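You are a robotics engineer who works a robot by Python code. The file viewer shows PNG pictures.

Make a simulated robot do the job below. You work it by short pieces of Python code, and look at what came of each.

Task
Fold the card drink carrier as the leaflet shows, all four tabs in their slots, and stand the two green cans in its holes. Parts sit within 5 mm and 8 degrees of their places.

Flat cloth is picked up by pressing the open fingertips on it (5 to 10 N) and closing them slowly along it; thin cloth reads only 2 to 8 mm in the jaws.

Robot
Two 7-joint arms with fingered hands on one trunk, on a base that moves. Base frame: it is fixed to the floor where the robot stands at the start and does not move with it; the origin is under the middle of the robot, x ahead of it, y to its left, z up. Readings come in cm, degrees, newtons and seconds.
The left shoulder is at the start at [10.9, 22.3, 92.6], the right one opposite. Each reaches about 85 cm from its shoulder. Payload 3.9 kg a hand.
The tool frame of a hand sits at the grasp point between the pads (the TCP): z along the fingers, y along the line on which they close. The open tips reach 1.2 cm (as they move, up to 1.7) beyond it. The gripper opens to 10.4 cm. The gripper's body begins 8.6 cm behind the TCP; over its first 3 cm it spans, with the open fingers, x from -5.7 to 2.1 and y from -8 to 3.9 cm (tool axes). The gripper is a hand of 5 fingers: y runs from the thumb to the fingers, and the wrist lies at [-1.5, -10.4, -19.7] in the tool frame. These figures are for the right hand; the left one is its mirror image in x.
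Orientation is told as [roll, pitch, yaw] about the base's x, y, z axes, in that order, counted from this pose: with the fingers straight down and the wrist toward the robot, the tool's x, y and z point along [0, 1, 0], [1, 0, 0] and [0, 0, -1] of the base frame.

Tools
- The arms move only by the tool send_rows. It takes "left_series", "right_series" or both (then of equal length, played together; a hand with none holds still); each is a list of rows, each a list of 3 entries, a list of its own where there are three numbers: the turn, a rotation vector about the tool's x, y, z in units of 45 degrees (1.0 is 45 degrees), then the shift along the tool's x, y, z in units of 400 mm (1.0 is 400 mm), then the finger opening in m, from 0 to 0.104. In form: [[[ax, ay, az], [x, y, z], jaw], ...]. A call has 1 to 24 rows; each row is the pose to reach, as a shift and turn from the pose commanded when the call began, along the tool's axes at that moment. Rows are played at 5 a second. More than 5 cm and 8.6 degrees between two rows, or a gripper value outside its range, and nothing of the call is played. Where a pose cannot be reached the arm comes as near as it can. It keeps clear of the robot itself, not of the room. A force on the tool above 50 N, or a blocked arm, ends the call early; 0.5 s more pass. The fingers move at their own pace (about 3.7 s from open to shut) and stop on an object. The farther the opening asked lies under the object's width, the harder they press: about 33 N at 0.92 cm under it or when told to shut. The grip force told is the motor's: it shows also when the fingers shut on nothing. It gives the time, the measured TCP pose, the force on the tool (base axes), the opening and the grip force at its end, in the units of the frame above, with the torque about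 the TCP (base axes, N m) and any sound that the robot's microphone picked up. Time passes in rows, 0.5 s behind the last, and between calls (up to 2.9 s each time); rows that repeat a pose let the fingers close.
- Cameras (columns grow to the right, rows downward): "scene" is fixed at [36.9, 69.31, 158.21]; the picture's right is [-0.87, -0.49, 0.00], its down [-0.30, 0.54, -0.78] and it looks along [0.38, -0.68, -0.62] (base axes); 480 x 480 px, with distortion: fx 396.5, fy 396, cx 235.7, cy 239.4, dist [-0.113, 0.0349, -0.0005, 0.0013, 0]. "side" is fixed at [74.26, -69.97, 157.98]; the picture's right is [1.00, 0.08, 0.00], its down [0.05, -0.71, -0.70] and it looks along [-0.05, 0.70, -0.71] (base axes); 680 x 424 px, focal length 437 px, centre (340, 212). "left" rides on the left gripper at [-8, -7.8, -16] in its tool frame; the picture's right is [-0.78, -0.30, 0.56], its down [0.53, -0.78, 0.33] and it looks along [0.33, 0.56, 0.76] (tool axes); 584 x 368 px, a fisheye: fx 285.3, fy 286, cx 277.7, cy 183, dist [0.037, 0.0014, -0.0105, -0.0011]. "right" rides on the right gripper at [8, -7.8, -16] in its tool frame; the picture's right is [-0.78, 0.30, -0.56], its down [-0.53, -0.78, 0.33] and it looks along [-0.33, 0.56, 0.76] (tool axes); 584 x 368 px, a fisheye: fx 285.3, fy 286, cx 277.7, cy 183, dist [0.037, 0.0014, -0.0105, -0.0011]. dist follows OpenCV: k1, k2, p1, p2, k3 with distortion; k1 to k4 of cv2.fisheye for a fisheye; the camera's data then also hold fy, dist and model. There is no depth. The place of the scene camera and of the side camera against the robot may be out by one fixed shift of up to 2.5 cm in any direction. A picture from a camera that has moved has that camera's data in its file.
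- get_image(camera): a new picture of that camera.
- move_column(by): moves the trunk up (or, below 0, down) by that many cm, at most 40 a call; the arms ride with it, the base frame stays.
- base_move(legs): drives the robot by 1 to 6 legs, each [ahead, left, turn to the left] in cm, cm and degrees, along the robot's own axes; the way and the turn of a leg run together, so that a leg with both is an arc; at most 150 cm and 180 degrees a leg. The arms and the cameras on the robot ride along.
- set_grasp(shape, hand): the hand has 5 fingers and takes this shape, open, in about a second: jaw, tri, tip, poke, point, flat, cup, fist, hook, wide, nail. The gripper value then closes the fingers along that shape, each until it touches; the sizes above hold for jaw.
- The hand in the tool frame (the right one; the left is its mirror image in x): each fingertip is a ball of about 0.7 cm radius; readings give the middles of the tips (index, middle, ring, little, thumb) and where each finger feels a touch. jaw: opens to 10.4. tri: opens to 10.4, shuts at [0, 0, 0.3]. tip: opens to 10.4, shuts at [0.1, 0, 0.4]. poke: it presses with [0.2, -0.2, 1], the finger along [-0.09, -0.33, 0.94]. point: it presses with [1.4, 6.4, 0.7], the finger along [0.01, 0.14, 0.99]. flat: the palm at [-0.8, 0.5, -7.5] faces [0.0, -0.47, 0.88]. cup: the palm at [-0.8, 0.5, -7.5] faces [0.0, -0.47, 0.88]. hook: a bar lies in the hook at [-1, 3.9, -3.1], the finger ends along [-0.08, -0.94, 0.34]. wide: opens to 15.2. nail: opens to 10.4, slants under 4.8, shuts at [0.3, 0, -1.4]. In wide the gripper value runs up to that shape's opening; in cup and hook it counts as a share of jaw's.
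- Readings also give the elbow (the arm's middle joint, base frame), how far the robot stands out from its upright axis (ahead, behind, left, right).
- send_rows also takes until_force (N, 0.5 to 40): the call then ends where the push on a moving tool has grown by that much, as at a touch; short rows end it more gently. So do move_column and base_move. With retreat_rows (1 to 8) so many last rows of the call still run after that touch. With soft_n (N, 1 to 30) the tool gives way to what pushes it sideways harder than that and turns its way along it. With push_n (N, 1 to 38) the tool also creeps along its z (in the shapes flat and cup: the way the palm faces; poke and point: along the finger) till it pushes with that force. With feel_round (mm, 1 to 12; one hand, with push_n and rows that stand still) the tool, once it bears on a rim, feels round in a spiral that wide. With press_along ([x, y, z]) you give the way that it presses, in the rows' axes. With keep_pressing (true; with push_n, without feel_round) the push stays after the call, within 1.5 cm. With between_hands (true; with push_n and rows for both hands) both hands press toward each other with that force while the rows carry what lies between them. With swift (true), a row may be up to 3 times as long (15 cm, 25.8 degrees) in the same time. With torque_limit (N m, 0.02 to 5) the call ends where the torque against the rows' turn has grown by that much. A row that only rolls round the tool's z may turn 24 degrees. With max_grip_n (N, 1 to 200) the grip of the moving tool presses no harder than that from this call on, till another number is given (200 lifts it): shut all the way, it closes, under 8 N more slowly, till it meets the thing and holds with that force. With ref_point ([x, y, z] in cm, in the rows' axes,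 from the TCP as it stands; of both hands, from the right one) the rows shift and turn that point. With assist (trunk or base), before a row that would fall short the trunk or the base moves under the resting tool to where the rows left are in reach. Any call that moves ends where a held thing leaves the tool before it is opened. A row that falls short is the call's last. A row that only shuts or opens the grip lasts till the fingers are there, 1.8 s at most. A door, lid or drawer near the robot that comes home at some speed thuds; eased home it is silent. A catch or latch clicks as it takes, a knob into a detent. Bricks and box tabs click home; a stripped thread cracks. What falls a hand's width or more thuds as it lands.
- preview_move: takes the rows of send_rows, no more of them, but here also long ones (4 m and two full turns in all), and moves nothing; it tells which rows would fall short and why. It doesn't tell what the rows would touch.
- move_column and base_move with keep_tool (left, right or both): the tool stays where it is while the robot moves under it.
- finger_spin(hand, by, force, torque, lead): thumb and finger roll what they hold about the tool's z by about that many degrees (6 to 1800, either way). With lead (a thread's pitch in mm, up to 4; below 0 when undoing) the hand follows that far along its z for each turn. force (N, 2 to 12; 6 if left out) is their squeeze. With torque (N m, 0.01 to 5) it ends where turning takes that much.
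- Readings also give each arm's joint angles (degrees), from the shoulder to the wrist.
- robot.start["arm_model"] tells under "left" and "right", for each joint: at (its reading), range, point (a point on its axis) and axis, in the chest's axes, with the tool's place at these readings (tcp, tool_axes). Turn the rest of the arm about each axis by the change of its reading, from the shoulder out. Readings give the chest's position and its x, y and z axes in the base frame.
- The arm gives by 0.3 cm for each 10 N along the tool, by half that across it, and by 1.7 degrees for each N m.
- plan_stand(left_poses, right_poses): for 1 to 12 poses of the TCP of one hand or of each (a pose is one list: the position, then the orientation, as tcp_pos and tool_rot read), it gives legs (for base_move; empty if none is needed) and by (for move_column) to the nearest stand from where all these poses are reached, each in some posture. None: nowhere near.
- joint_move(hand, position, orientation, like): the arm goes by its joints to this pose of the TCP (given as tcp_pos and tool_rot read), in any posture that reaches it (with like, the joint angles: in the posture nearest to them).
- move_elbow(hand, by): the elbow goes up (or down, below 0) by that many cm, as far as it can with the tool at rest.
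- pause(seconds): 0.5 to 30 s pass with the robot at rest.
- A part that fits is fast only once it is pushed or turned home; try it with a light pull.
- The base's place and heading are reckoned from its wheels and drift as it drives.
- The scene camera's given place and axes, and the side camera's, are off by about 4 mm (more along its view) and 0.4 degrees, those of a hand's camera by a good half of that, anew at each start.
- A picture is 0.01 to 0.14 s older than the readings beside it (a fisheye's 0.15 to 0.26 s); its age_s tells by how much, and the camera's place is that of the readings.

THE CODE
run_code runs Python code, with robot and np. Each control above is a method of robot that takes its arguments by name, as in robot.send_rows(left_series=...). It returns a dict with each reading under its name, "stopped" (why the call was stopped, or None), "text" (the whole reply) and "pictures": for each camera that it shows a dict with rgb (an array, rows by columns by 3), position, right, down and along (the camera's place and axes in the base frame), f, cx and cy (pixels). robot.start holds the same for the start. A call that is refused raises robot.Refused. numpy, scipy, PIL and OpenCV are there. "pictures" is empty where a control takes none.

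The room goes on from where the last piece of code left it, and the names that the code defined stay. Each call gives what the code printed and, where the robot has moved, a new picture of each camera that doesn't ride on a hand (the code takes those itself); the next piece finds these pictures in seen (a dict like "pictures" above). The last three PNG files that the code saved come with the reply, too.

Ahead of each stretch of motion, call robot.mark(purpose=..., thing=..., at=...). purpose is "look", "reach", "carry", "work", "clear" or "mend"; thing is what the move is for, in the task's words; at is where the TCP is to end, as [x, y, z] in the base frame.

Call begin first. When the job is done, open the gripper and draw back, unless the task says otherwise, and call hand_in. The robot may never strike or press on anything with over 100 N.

Request:
begin()

```text
The code runs in /workdir/runs/start0.
clock: 0.0
left_tcp_pos: [57.95, 9.39, 106.41]
left_tool_rot: [0.0, 0.1, 0.1]
left_contact_force: [0.7, -0.1, 0.8]
left_moment: [0.03, 0.02, 0.01]
left_opening: 10.37
left_gripper_force: 0.0
left_shape: jaw
left_fingertips: [[-0.63, 5.82, 0.36], [1.04, 5.87, 0.44], [2.78, 6.06, 0.03], [4.34, 5.64, -1.78], [0.0, -5.89, 0.17]]
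left_joint angles: [132.3, 19.0, -55.2, 79.9, 68.6, -115.3, 51.5]
left_elbow: [39.79, 31.5, 105.11]
right_tcp_pos: [40.81, -25.41, 108.72]
right_tool_rot: [0.0, 0.0, 0.0]
right_contact_force: [0.5, -0.3, 0.5]
right_moment: [-0.02, 0.02, 0.01]
right_opening: 10.38
right_gripper_force: 0.1
right_shape: jaw
right_fingertips: [[0.61, 5.86, 0.29], [-1.18, 5.93, 0.39], [-2.85, 5.86, 0.01], [-4.3, 5.72, -1.84], [0.03, -5.85, 0.24]]
right_joint angles: [26.9, 132.8, 43.3, 106.3, 125.5, -84.0, 41.1]
right_elbow: [10.06, -45.45, 115.88]
trunk travel left (down, up): [-7.2, 31.9]
robot x, y, heading: [-0.03, 0.2, -0.1]
stands out: [65.6, 45.3, 39.3, 53.6]
chest position: [7.42, -0.14, 93.96]
chest axes: [[0.9356, 0.0003, -0.3531], [0.0, 1.0, 0.0009], [0.3531, -0.0008, 0.9356]]
at 0 s; pictures: scene, side
```

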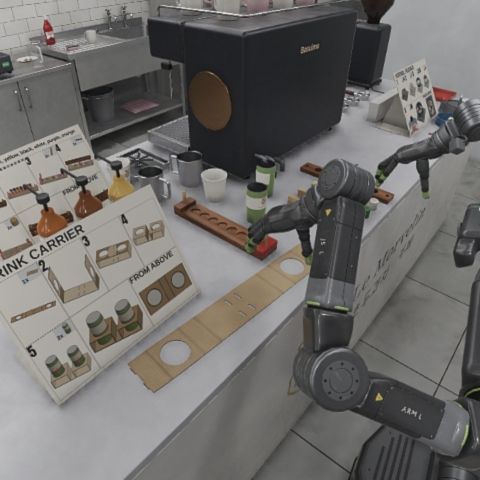

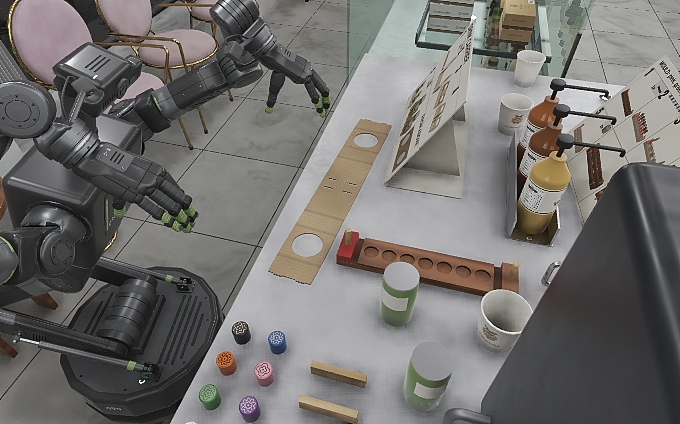

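```python
from PIL import Image
import cv2
print(robot.start.keys())
P=robot.start['pictures']
for k,v in P.items():
    print(k,{a:(b if a!='rgb' else b.shape) for a,b in v.items()})
def crop(p,box,s,name):
    im=Image.fromarray(p['rgb'] if isinstance(p,dict) else p).crop(box)
    im=im.resize((int(im.width*s),int(im.height*s)),Image.LANCZOS); im.save(name)
crop(P['scene'],(0,180,220,410),5,'a.png')
L=robot.get_image(camera='left'); R=robot.get_image(camera='right')
print(L['text'])
crop(L['pictures']['left'],(0,0,584,368),2,'b.png')
crop(R['pictures']['right'],(0,0,584,368),2,'c.png')
print(robot.start['arm_model'])
```

```text
dict_keys(['stopped', 'text', 'clock', 'left_tcp_pos', 'left_tool_rot', 'left_contact_force', 'left_moment', 'left_opening', 'left_gripper_force', 'left_shape', 'left_fingertips', 'left_joint angles', 'left_elbow', 'right_tcp_pos', 'right_tool_rot', 'right_contact_force', 'right_moment', 'right_opening', 'right_gripper_force', 'right_shape', 'right_fingertips', 'right_joint angles', 'right_elbow', 'trunk travel left (down, up)', 'robot x, y, heading', 'stands out', 'chest position', 'chest axes', 'pictures', 'arm_model'])
scene {'position': array([ 36.9 ,  69.31, 158.21]), 'right': array([-0.8731, -0.4875,  0.    ]), 'down': array([-0.303 ,  0.5427, -0.7833]), 'along': array([ 0.3819, -0.684 , -0.6216]), 'f': 396.5, 'cx': 235.7, 'cy': 239.4, 'fy': 396.0, 'dist': array([-0.113 ,  0.0349, -0.0005,  0.0013,  0.    ]), 'model': 'radial', 'age_s': 0.086, 'rgb': (480, 480, 3)}
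right {'position': array([ 32.97, -17.3 , 124.74]), 'right': array([ 0.2966, -0.7769,  0.5555]), 'down': array([-0.7772, -0.5344, -0.3323]), 'along': array([ 0.555 , -0.3332, -0.7623]), 'f': 285.3, 'cx': 277.7, 'cy': 183.0, 'fy': 286.0, 'dist': array([ 0.037 ,  0.0014, -0.0105, -0.0011]), 'model': 'fisheye', 'age_s': 0.219, 'rgb': (368, 584, 3)}
left {'position': array([ 50.15,   1.19, 122.44]), 'right': array([-0.2965, -0.7763, -0.5562]), 'down': array([-0.7772,  0.5345, -0.3319]), 'along': array([ 0.5549,  0.3339, -0.7619]), 'f': 285.3, 'cx': 277.7, 'cy': 183.0, 'fy': 286.0, 'dist': array([ 0.037 ,  0.0014, -0.0105, -0.0011]), 'model': 'fisheye', 'age_s': 0.172, 'rgb': (368, 584, 3)}
side {'position': array([ 74.26, -69.97, 157.98]), 'right': array([0.997 , 0.0771, 0.    ]), 'down': array([ 0.0549, -0.7097, -0.7023]), 'along': array([-0.0542,  0.7002, -0.7119]), 'f': 437.4, 'cx': 340.0, 'cy': 212.0, 'age_s': 0.082, 'rgb': (424, 680, 3)}
taken
{'left': {'at': [132.28, 18.99, -55.24, 79.9, 68.57, -115.34, 51.54], 'range': [[-66.0, 170.0], [-23.0, 147.0], [-147.0, 147.0], [2.0, 144.0], [-164.0, 164.0], [-115.0, 115.0], [-172.0, 172.0]], 'point': [[3.76, 15.43, -0.01], [3.76, 22.38, -0.02], [10.62, 25.59, 6.25], [26.25, 31.5, 22.08], [27.09, 25.57, 29.94], [25.81, 11.03, 44.42], [30.46, 11.03, 41.49]], 'axis': [[-0.0003, -1.0, 0.0008], [-0.6747, 0.0008, 0.7381], [-0.6981, -0.3257, -0.6377], [0.691, -0.5397, -0.4808], [0.0622, 0.7071, -0.7043], [-0.4178, -0.6224, -0.6618], [-0.8458, 0.0005, 0.5335]], 'slides': [False, False, False, False, False, False, False], 'tcp': [42.57, 9.52, 29.68], 'tool_axes': [[0.0002, 1.0, -0.0008], [0.9351, 0.0001, 0.3544], [0.3544, -0.0008, -0.9351]]}, 'right': {'at': [26.9, 132.8, 43.33, 106.34, 125.53, -83.96, 41.11], 'range': [[-66.0, 170.0],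 [-23.0, 147.0], [-147.0, 147.0], [2.0, 144.0], [-164.0, 164.0], [-115.0, 115.0], [-172.0, 172.0]], 'point': [[3.75, -15.27, 0.01], [3.75, -22.23, 0.02], [0.71, -29.43, 5.97], [-5.54, -45.31, 21.42], [-1.17, -40.13, 28.6], [8.89, -26.67, 40.47], [13.54, -26.68, 37.53]], 'axis': [[-0.0003, -1.0, 0.0008], [-0.8907, -0.0001, -0.4547], [-0.3091, -0.7332, 0.6057], [-0.8537, 0.4946, 0.163], [0.4891, 0.6542, 0.5769], [0.3507, -0.7531, 0.5566], [0.8457, -0.0007, -0.5337]], 'slides': [False, False, False, False, False, False, False], 'tcp': [25.64, -25.19, 25.72], 'tool_axes': [[0.0003, 1.0, -0.0008], [0.9352, 0.0, 0.3542], [0.3542, -0.0009, -0.9352]]}}
at 0 s; pictures: a.png, b.png, c.png
```

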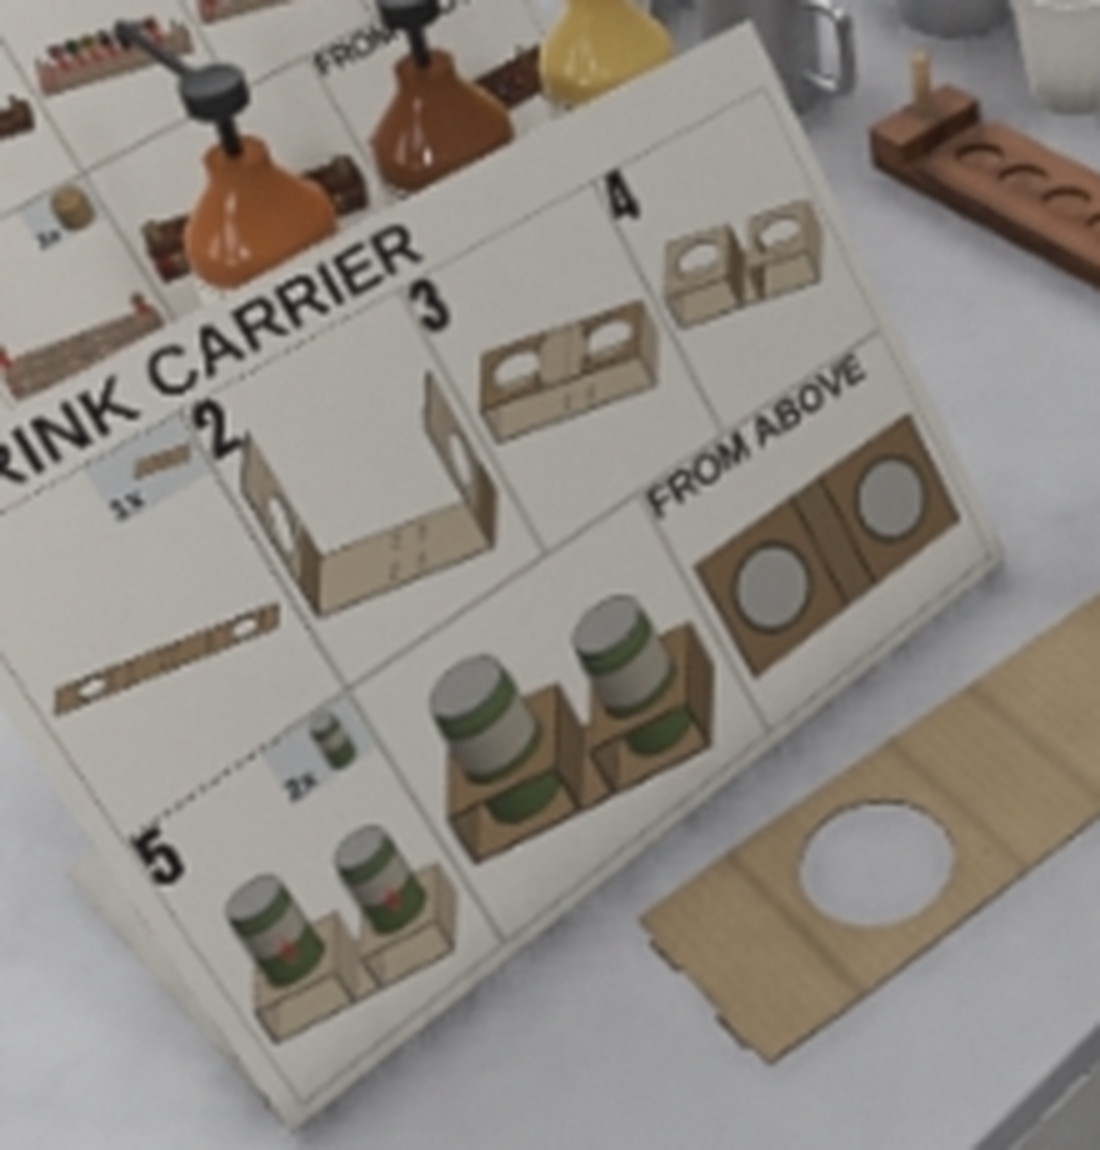

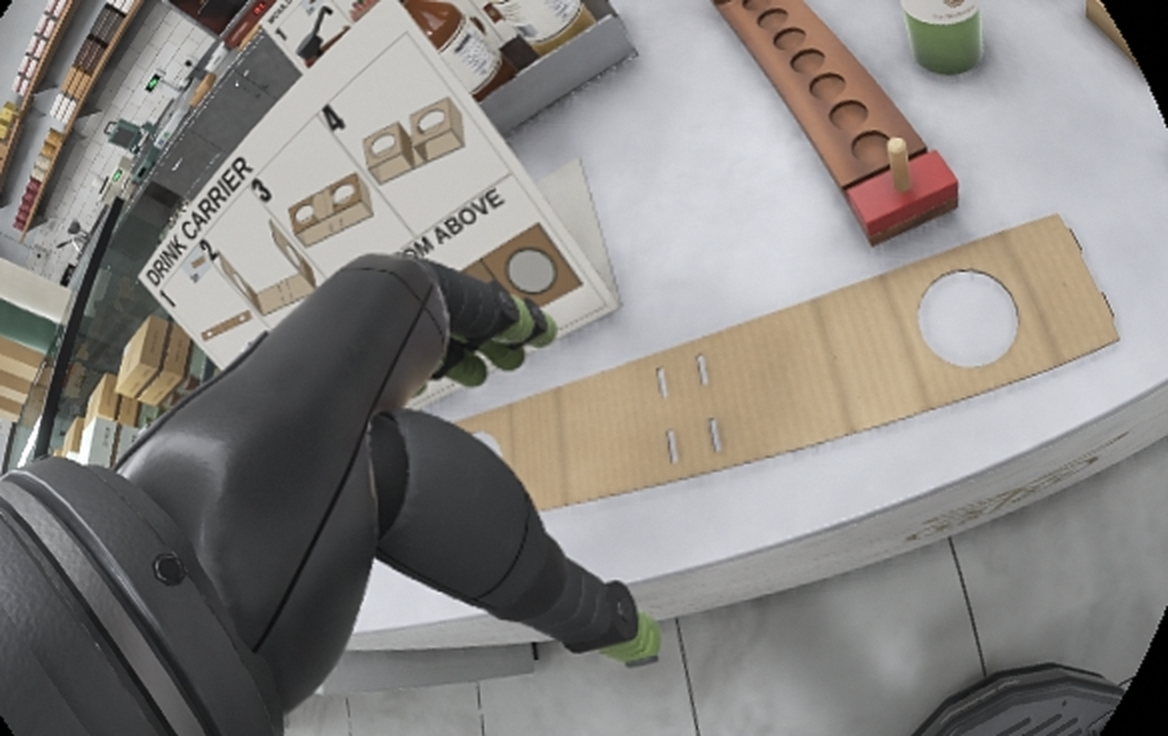

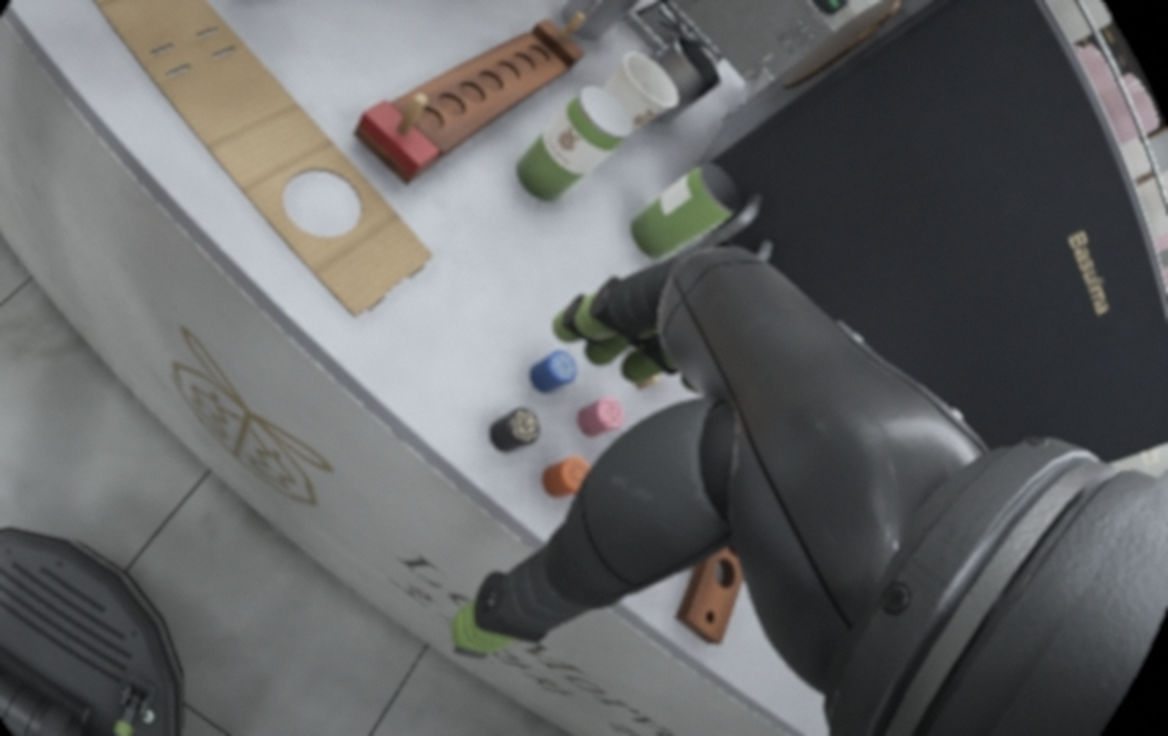

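```python
P0=dict(P); P0['left']=L['pictures']['left']; P0['right']=R['pictures']['right']
def K(p): return np.array([[p['f'],0,p['cx']],[0,p.get('fy',p['f']),p['cy']],[0,0,1.]])
def Rc(p): return np.array([p['right'],p['down'],p['along']]).T
def ray(p,uv):
    uv=np.array(uv,float).reshape(-1,1,2)
    m=p.get('model')
    if m=='fisheye': n=cv2.fisheye.undistortPoints(uv,K(p),np.array(p['dist']).reshape(4,1))
    elif m=='radial': n=cv2.undistortPoints(uv,K(p),np.array(p['dist']))
    else: n=cv2.undistortPoints(uv,K(p),None)
    n=n.reshape(-1,2); d=np.c_[n,np.ones(len(n))]@Rc(p).T
    d/=np.linalg.norm(d,axis=1)[:,None]
    return d if len(d)>1 else d[0]
def proj(p,X):
    X=np.array(X,float).reshape(-1,3); c=((X-p['position'])@Rc(p)).reshape(-1,1,3)
    m=p.get('model')
    if m=='fisheye': uv,_=cv2.fisheye.projectPoints(c,np.zeros(3),np.zeros(3),K(p),np.array(p['dist']).reshape(4,1))
    else: uv,_=cv2.projectPoints(c,np.zeros(3),np.zeros(3),K(p),np.array(p['dist']) if m=='radial' else None)
    uv=uv.reshape(-1,2); return uv if len(uv)>1 else uv[0]
def onz(p,uv,z):
    d=ray(p,uv); o=np.array(p['position']); 
    if d.ndim==1: return o+d*(z-o[2])/d[2]
    return o+d*((z-o[2])/d[:,2])[:,None]
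def tri(obs):
    A=np.zeros((3,3));b=np.zeros(3)
    for p,uv in obs:
        d=ray(p,uv);M=np.eye(3)-np.outer(d,d);A+=M;b+=M@p['position']
    X=np.linalg.solve(A,b)
    return X,[round(float(np.linalg.norm(np.cross(X-p['position'],ray(p,uv)))),2) for p,uv in obs]
from PIL import ImageDraw
def gcrop(p,box,s,name,step=10,pts=None):
    im=Image.fromarray(p['rgb'] if isinstance(p,dict) else p).crop(box)
    im=im.resize((int(im.width*s),int(im.height*s)),Image.BICUBIC)
    d=ImageDraw.Draw(im)
    for u in range((box[0]//step+1)*step,box[2],step):
        x=(u-box[0]+.5)*s; d.line([(x,0),(x,6)],fill='red'); d.text((x-8,7),str(u),fill='red')
    for v in range((box[1]//step+1)*step,box[3],step):
        y=(v-box[1]+.5)*s; d.line([(0,y),(6,y)],fill='red'); d.text((8,y-5),str(v),fill='red')
    if pts is not None:
        for u,v in np.array(pts).reshape(-1,2):
            x=(u-box[0]+.5)*s;y=(v-box[1]+.5)*s; d.ellipse([x-2,y-2,x+2,y+2],outline='blue')
    im.save(name)
gcrop(P0['side'],(255,105,405,295),6,'a.png')
gcrop(P0['scene'],(120,235,320,400),6,'b.png')
gcrop(P0['left'],(220,90,580,270),4,'c.png')
np.set_printoptions(precision=2,suppress=True)
```

```text
at 0 s; pictures: a.png, b.png, c.png
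```

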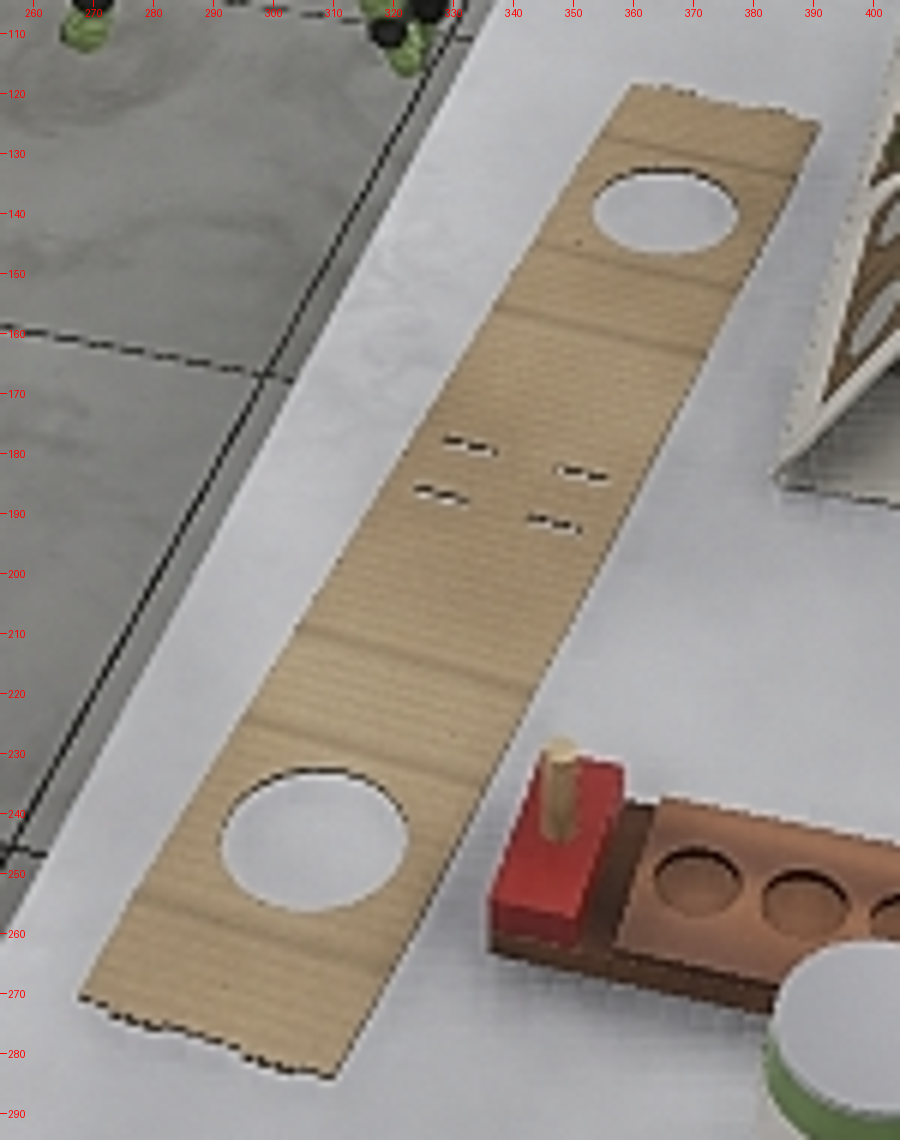

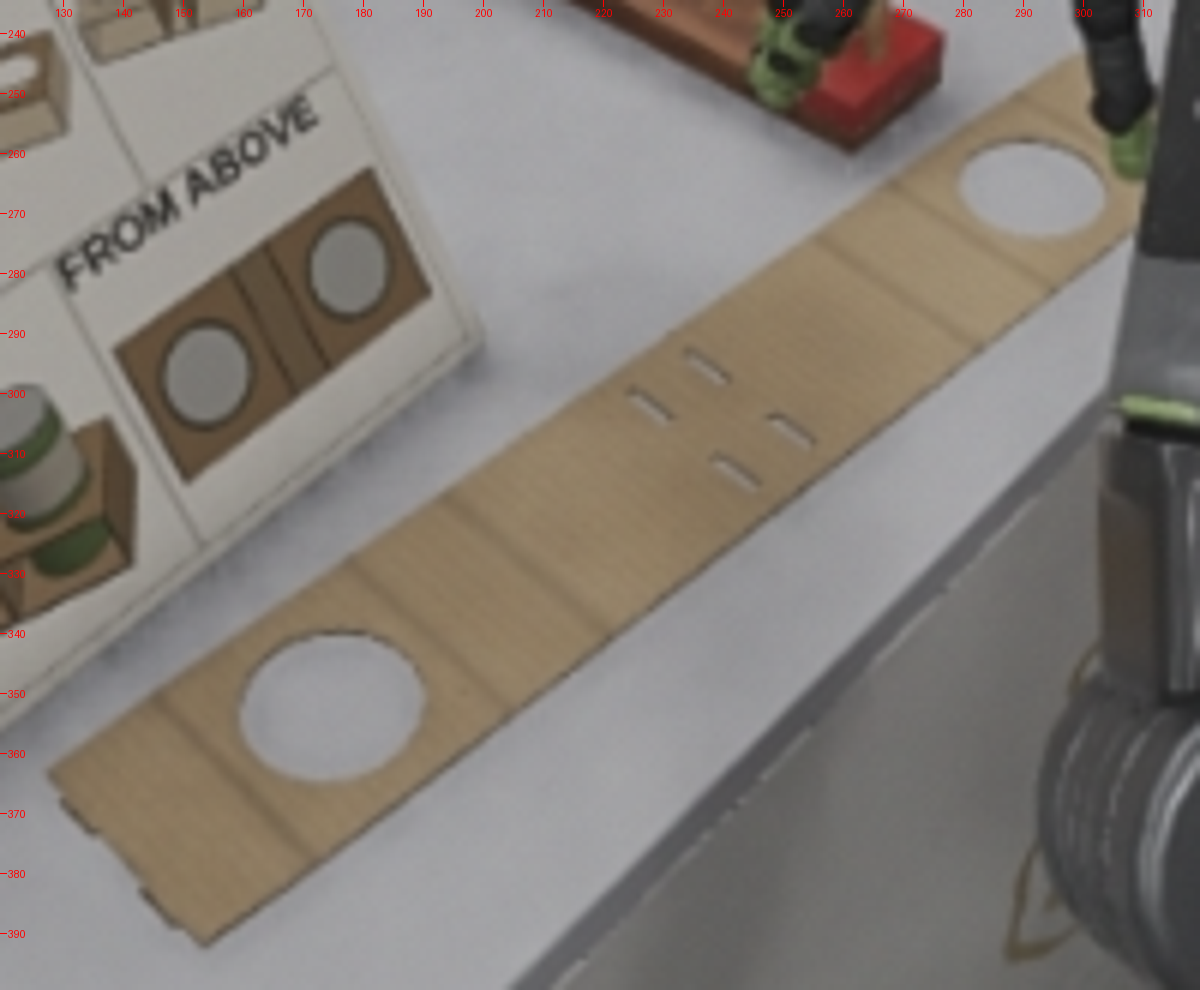

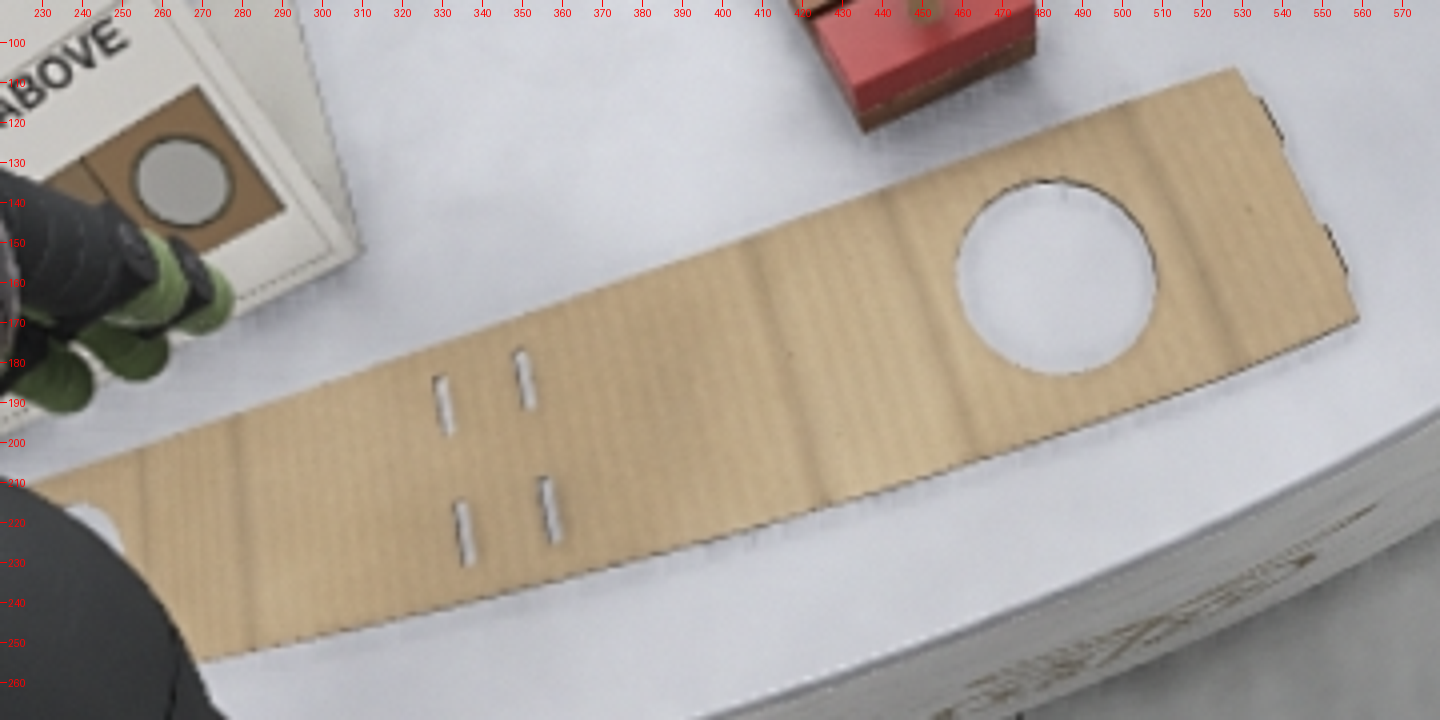

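```python
def px(box,s): return lambda x,y:(box[0]+x/s-.5,box[1]+y/s-.5)
sd=px((255,105),6); sc=px((120,235),6); lf=px((220,90),4); rt=px((0,0),2)
pts={
'Rn':dict(side=sd(80,995),left=lf(1358,319),right=rt(357,314)),
'Rf':dict(side=sd(335,1075),left=lf(1235,68),right=rt(430,255)),
'Ln':dict(side=sd(632,86),scene=sc(205,945)),
'Lf':dict(side=sd(820,125),scene=sc(48,773)),
'sLn':dict(side=sd(470,447),scene=sc(736,471),left=lf(464,533),right=rt(161,50)),
'sLf':dict(side=sd(582,473),scene=sc(650,405),left=lf(443,405),right=rt(207,34)),
'sRn':dict(side=sd(441,495),scene=sc(792,430),left=lf(550,510),right=rt(177,70)),
'sRf':dict(side=sd(554,524),scene=sc(707,366),left=lf(525,379),right=rt(223,51)),
'hR':dict(side=sd(314,838),scene=sc(1032,187),left=lf(1057,276),right=rt(322,203)),
'hL':dict(side=sd(666,211),scene=sc(333,706)),
}
for k,o in pts.items():
    print(k,*tri([(P0[c],uv) for c,uv in o.items()]))
    if 'left' in o: print('   hand',*tri([(P0[c],o[c]) for c in('left','right')]))
    if 'scene' in o: print('   fixed',*tri([(P0[c],o[c]) for c in('scene','side')]))
```

```text
Rn [ 54.83 -17.47  86.37] [0.67, 0.57, 0.38]
   hand [ 54.23 -17.39  87.13] [0.21, 0.21]
Rf [ 63.8  -19.98  86.16] [0.71, 0.71, 0.6]
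   hand [ 62.85 -19.76  87.17] [0.41, 0.41]
Ln [71.75 40.57 85.36] [0.18, 0.18]
   fixed [71.75 40.57 85.36] [0.18, 0.18]
Lf [80.93 37.97 85.31] [0.14, 0.14]
   fixed [80.93 37.97 85.31] [0.14, 0.14]
sLn [66.13 12.44 84.96] [0.65, 0.66, 1.12, 0.24]
   hand [64.64 10.98 86.92] [0.33, 0.33]
   fixed [66.23 13.17 85.27] [0.22, 0.22]
sLf [70.97 11.02 84.99] [0.74, 0.66, 1.07, 0.21]
   hand [69.45  9.72 86.65] [0.31, 0.31]
   fixed [71.   11.82 85.34] [0.21, 0.21]
sRn [65.18  9.3  85.01] [0.65, 0.72, 1.23, 0.28]
   hand [63.62  7.91 87.18] [0.35, 0.35]
   fixed [65.29 10.1  85.24] [0.22, 0.22]
sRf [69.99  7.88 85.1 ] [0.61, 0.71, 1.21, 0.28]
   hand [68.12  6.53 87.41] [0.34, 0.34]
   fixed [70.05  8.69 85.27] [0.21, 0.21]
hR [62.28 -9.56 85.18] [0.63, 1.06, 1.32, 0.25]
   hand [ 61.03 -10.04  86.91] [0.32, 0.32]
   fixed [62.52 -8.56 85.07] [0.29, 0.29]
hL [73.75 30.42 85.29] [0.13, 0.13]
   fixed [73.75 30.42 85.29] [0.13, 0.13]
at 0 s; pictures: none, as the robot has not moved
```

```python
def ortho(p,o,u,v,ur,vr,s,name=None,step=2):
    us=np.arange(ur[0],ur[1],1/s); vs=np.arange(vr[1],vr[0],-1/s)
    U,V=np.meshgrid(us,vs); X=np.array(o)+U[...,None]*np.array(u)+V[...,None]*np.array(v)
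    uv=proj(p,X.reshape(-1,3)).reshape(len(vs),len(us),2).astype(np.float32)
    im=Image.fromarray(cv2.remap(p['rgb'],uv[...,0],uv[...,1],cv2.INTER_CUBIC))
    d=ImageDraw.Draw(im)
    for a in range(int(np.ceil(ur[0]/step))*step,int(ur[1]),step):
        x=(a-ur[0])*s; d.line([(x,0),(x,6)],fill='red'); d.text((x-5,7),str(a),fill='red')
    for a in range(int(np.ceil(vr[0]/step))*step,int(vr[1]),step):
        y=(vr[1]-a)*s; d.line([(0,y),(6,y)],fill='red'); d.text((8,y-5),str(a),fill='red')
    if name: im.save(name)
    return im
def stack(ims,name,horiz=False):
    if horiz:
        W=sum(i.width for i in ims);H=max(i.height for i in ims)
    else: W=max(i.width for i in ims);H=sum(i.height for i in ims)
    o=Image.new('RGB',(W,H));k=0
    for i in ims:
        o.paste(i,(k,0) if horiz else (0,k));k+=i.width if horiz else i.height
    o.save(name)
Cf=np.array([68.14,10.95,85.27]); uu=np.array([62.52-73.75,-8.56-30.42,0]);uu/=np.linalg.norm(uu); vv=np.array([-uu[1],uu[0],0])
print(uu,vv,np.degrees(np.arctan2(vv[1],vv[0])))
i1=ortho(P0['side'],Cf,uu,vv,(-36,36),(-8,8),22); i2=ortho(P0['scene'],Cf,uu,vv,(-36,36),(-8,8),22)
zt=86.9
Ch=np.mean([onz(P0['left'],pts[k]['left'],zt) for k in('sLn','sLf','sRn','sRf')],0);print(Ch)
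print(np.mean([onz(P0['right'],pts[k]['right'],zt) for k in('sLn','sLf','sRn','sRf')],0))
i3=ortho(P0['left'],Ch,uu,vv,(-36,36),(-8,8),22);i4=ortho(P0['right'],Ch,uu,vv,(-36,36),(-8,8),22)
stack([i1,i2,i3,i4],'a.png')
ortho(P0['side'],[0,0,85.27],[0,-1,0],[1,0,0],(-70,60),(30,120),10,'b.png',10)
ortho(P0['scene'],[0,0,85.27],[0,-1,0],[1,0,0],(-70,60),(30,120),10,'c.png',10)
```

```text
[-0.28 -0.96  0.  ] [ 0.96 -0.28  0.  ] -16.071503839920357
[66.81  8.61 86.9 ]
[66.27  9.04 86.9 ]
at 0 s; pictures: a.png, b.png, c.png
```

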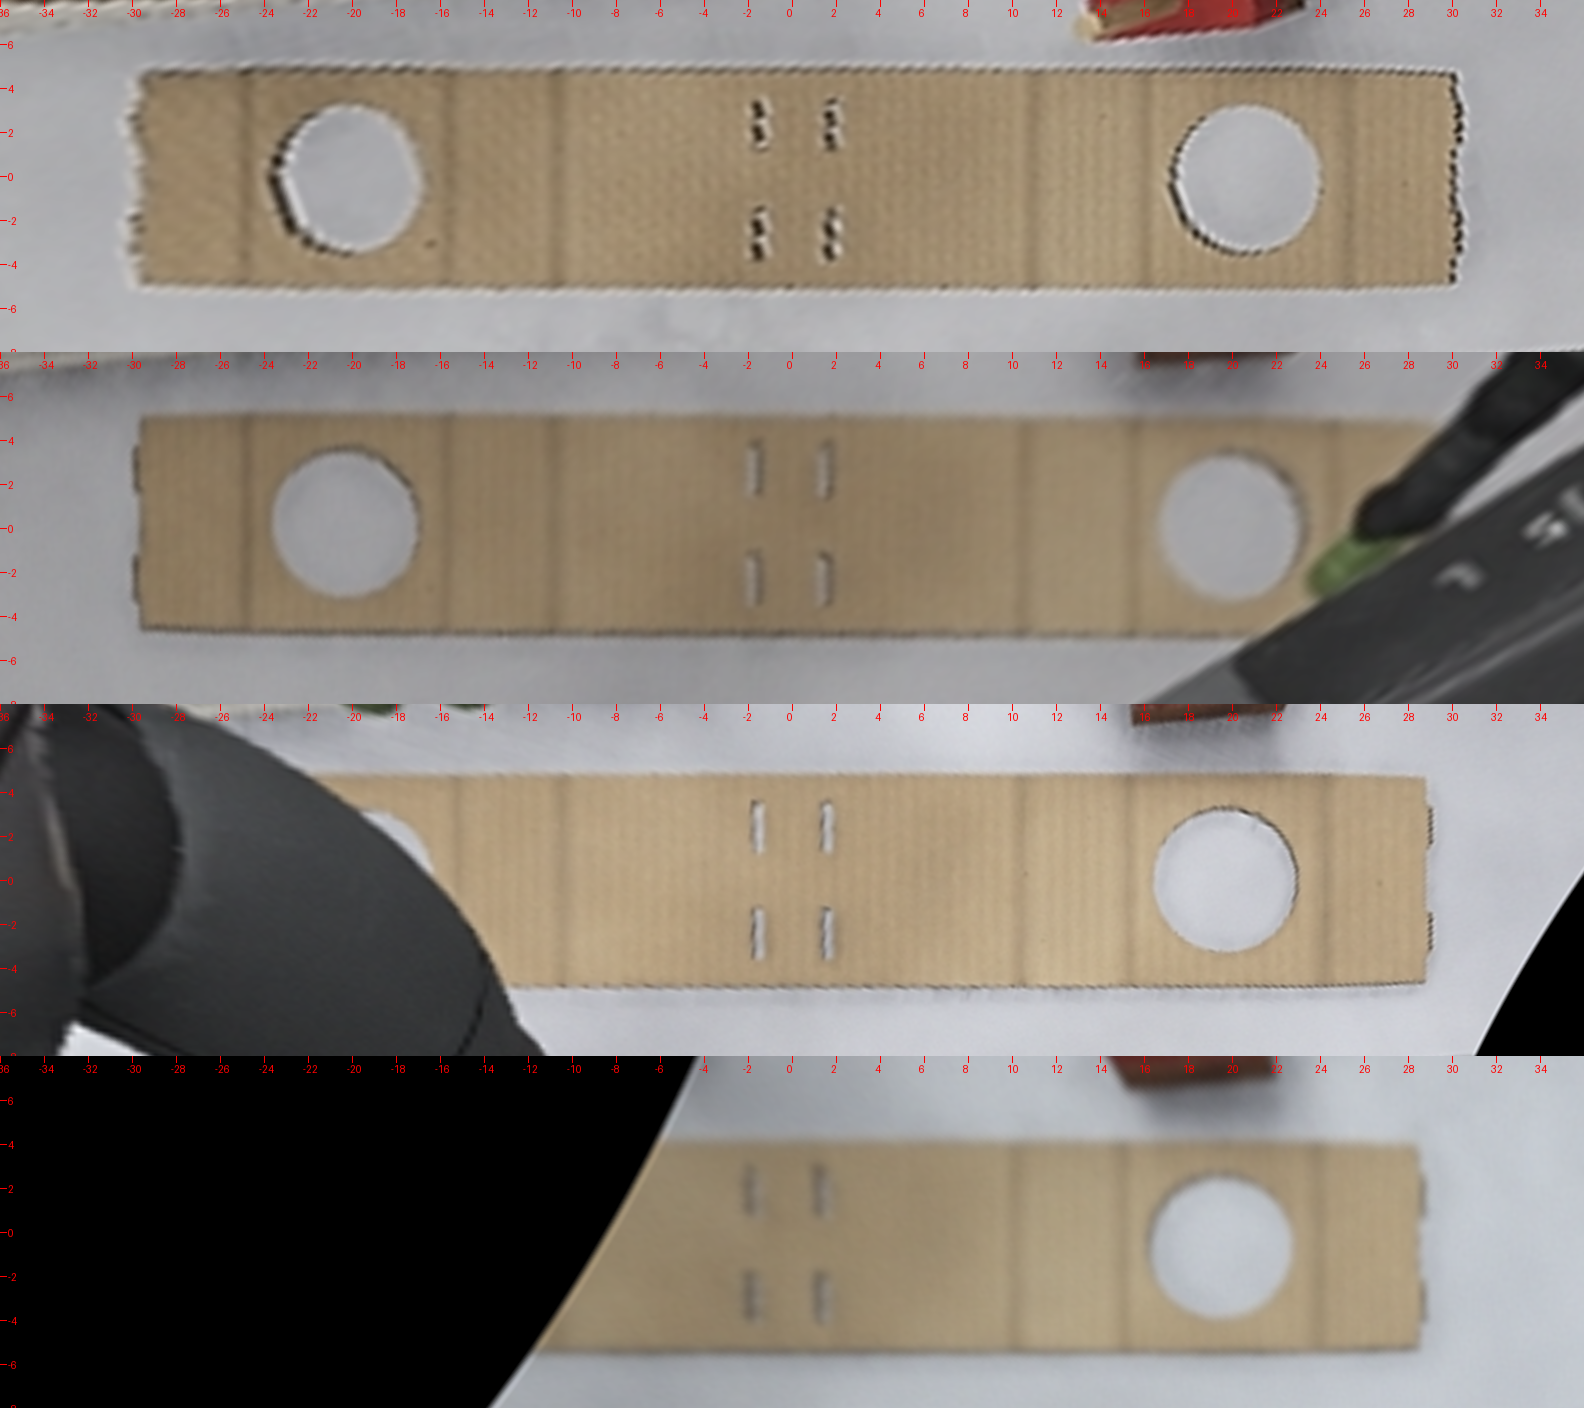

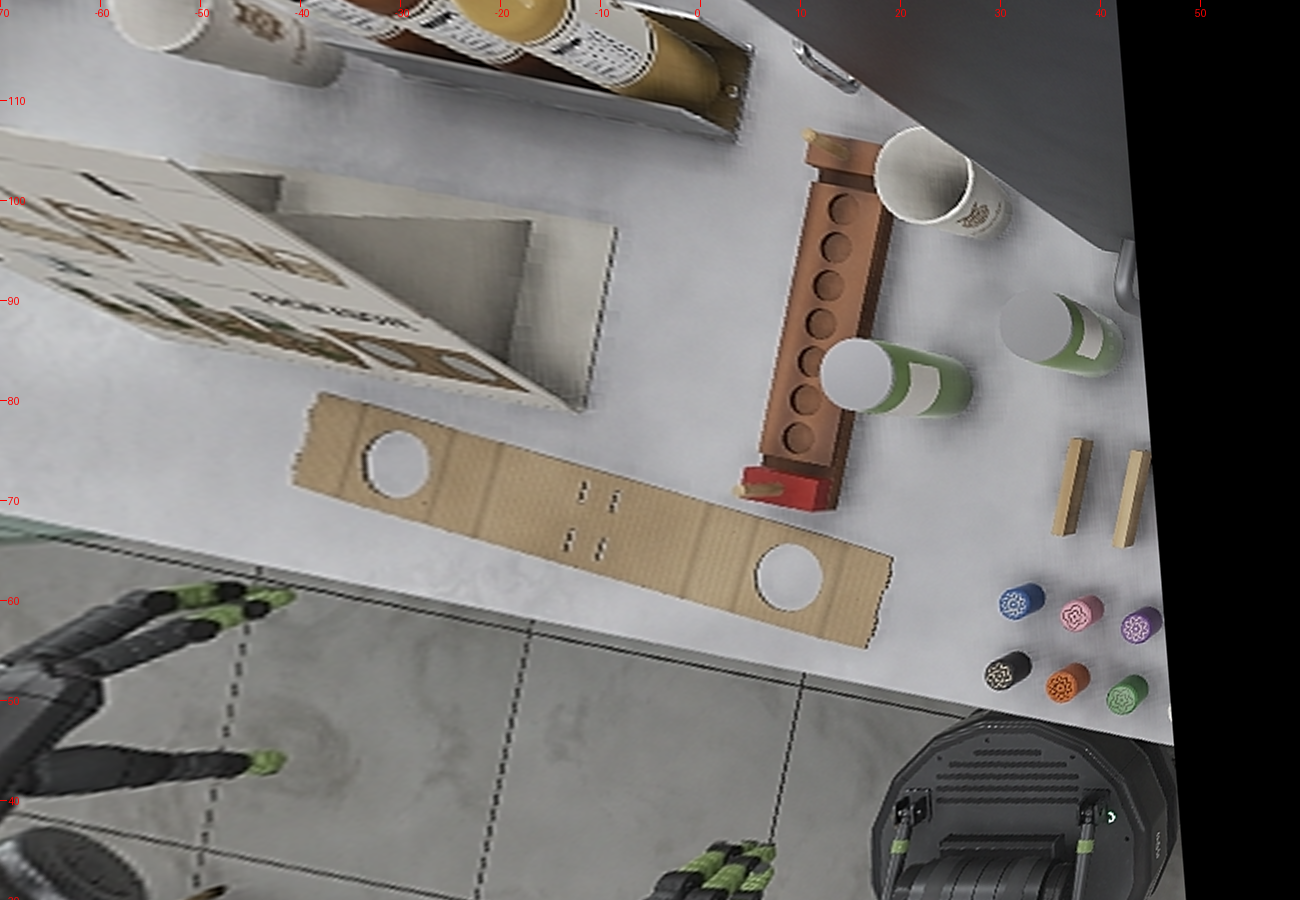

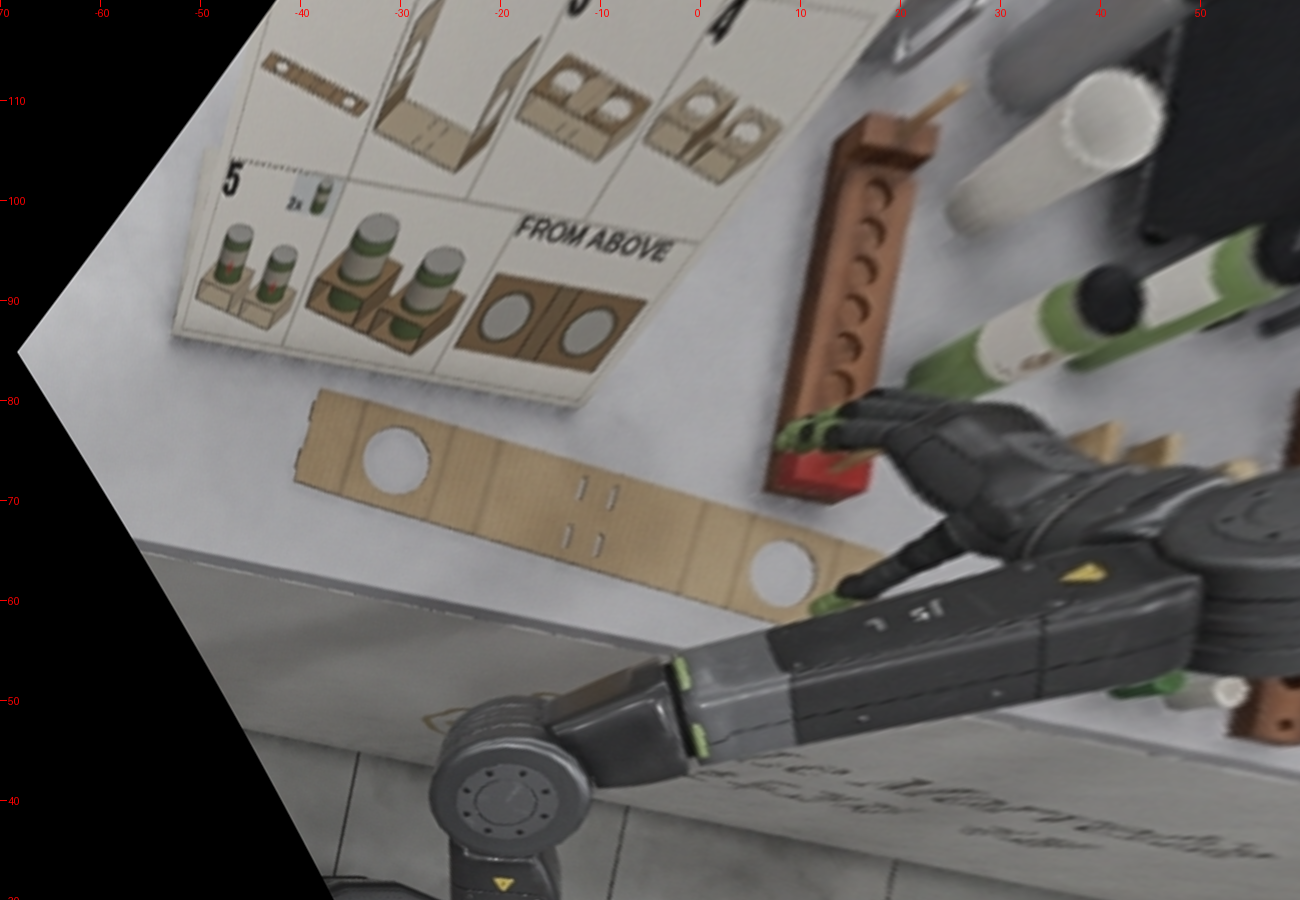

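```python
from scipy.spatial.transform import Rotation as Rot, Slerp
R0=np.array([[0,1,0],[1,0,0],[0,0,-1.]]).T
def rpy2R(r): return Rot.from_euler('xyz',r,degrees=True).as_matrix()@R0
def R2rpy(R): return Rot.from_matrix(R@R0.T).as_euler('xyz',degrees=True)
def pose(st,h): return np.array(st[h+'_tcp_pos'],float),rpy2R(st[h+'_tool_rot'])
def tips(st,h):
    p,R_=pose(st,h); return p+np.array(st[h+'_fingertips'])@R_.T
S0=robot.start
ims=[]
for c in('side','scene'):
    for h in('left','right'):
        uv=proj(P0[c],tips(S0,h)); print(c,h,uv.round(1).tolist())
        m=((uv.min(0)+uv.max(0))/2).astype(int)
        box=(m[0]-48,m[1]-32,m[0]+48,m[1]+32); print(box)
        gcrop(P0[c],box,8,'t.png',pts=uv); ims.append(Image.open('t.png').copy())
stack(ims[:2],'a.png',True);stack(ims[2:],'b.png',True)
gcrop(P0['left'],(60,0,320,200),5,'c.png')
```

```text
side left [[319.3, 117.7], [320.4, 113.7], [322.1, 107.7], [320.6, 96.4], [265.1, 112.9]]
(np.int64(245), np.int64(75), np.int64(341), np.int64(139))
side right [[186.4, 219.8], [183.2, 228.7], [178.5, 235.2], [170.8, 234.1], [112.1, 218.1]]
(np.int64(101), np.int64(194), np.int64(197), np.int64(258))
scene left [[264.2, 238.8], [260.5, 243.3], [256.0, 246.1], [254.7, 244.1], [315.5, 257.3]]
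(np.int64(237), np.int64(216), np.int64(333), np.int64(280))
scene right [[382.8, 180.2], [384.0, 177.5], [386.0, 173.5], [389.2, 165.0], [430.4, 191.2]]
(np.int64(358), np.int64(146), np.int64(454), np.int64(210))
at 0 s; pictures: a.png, b.png, c.png
```

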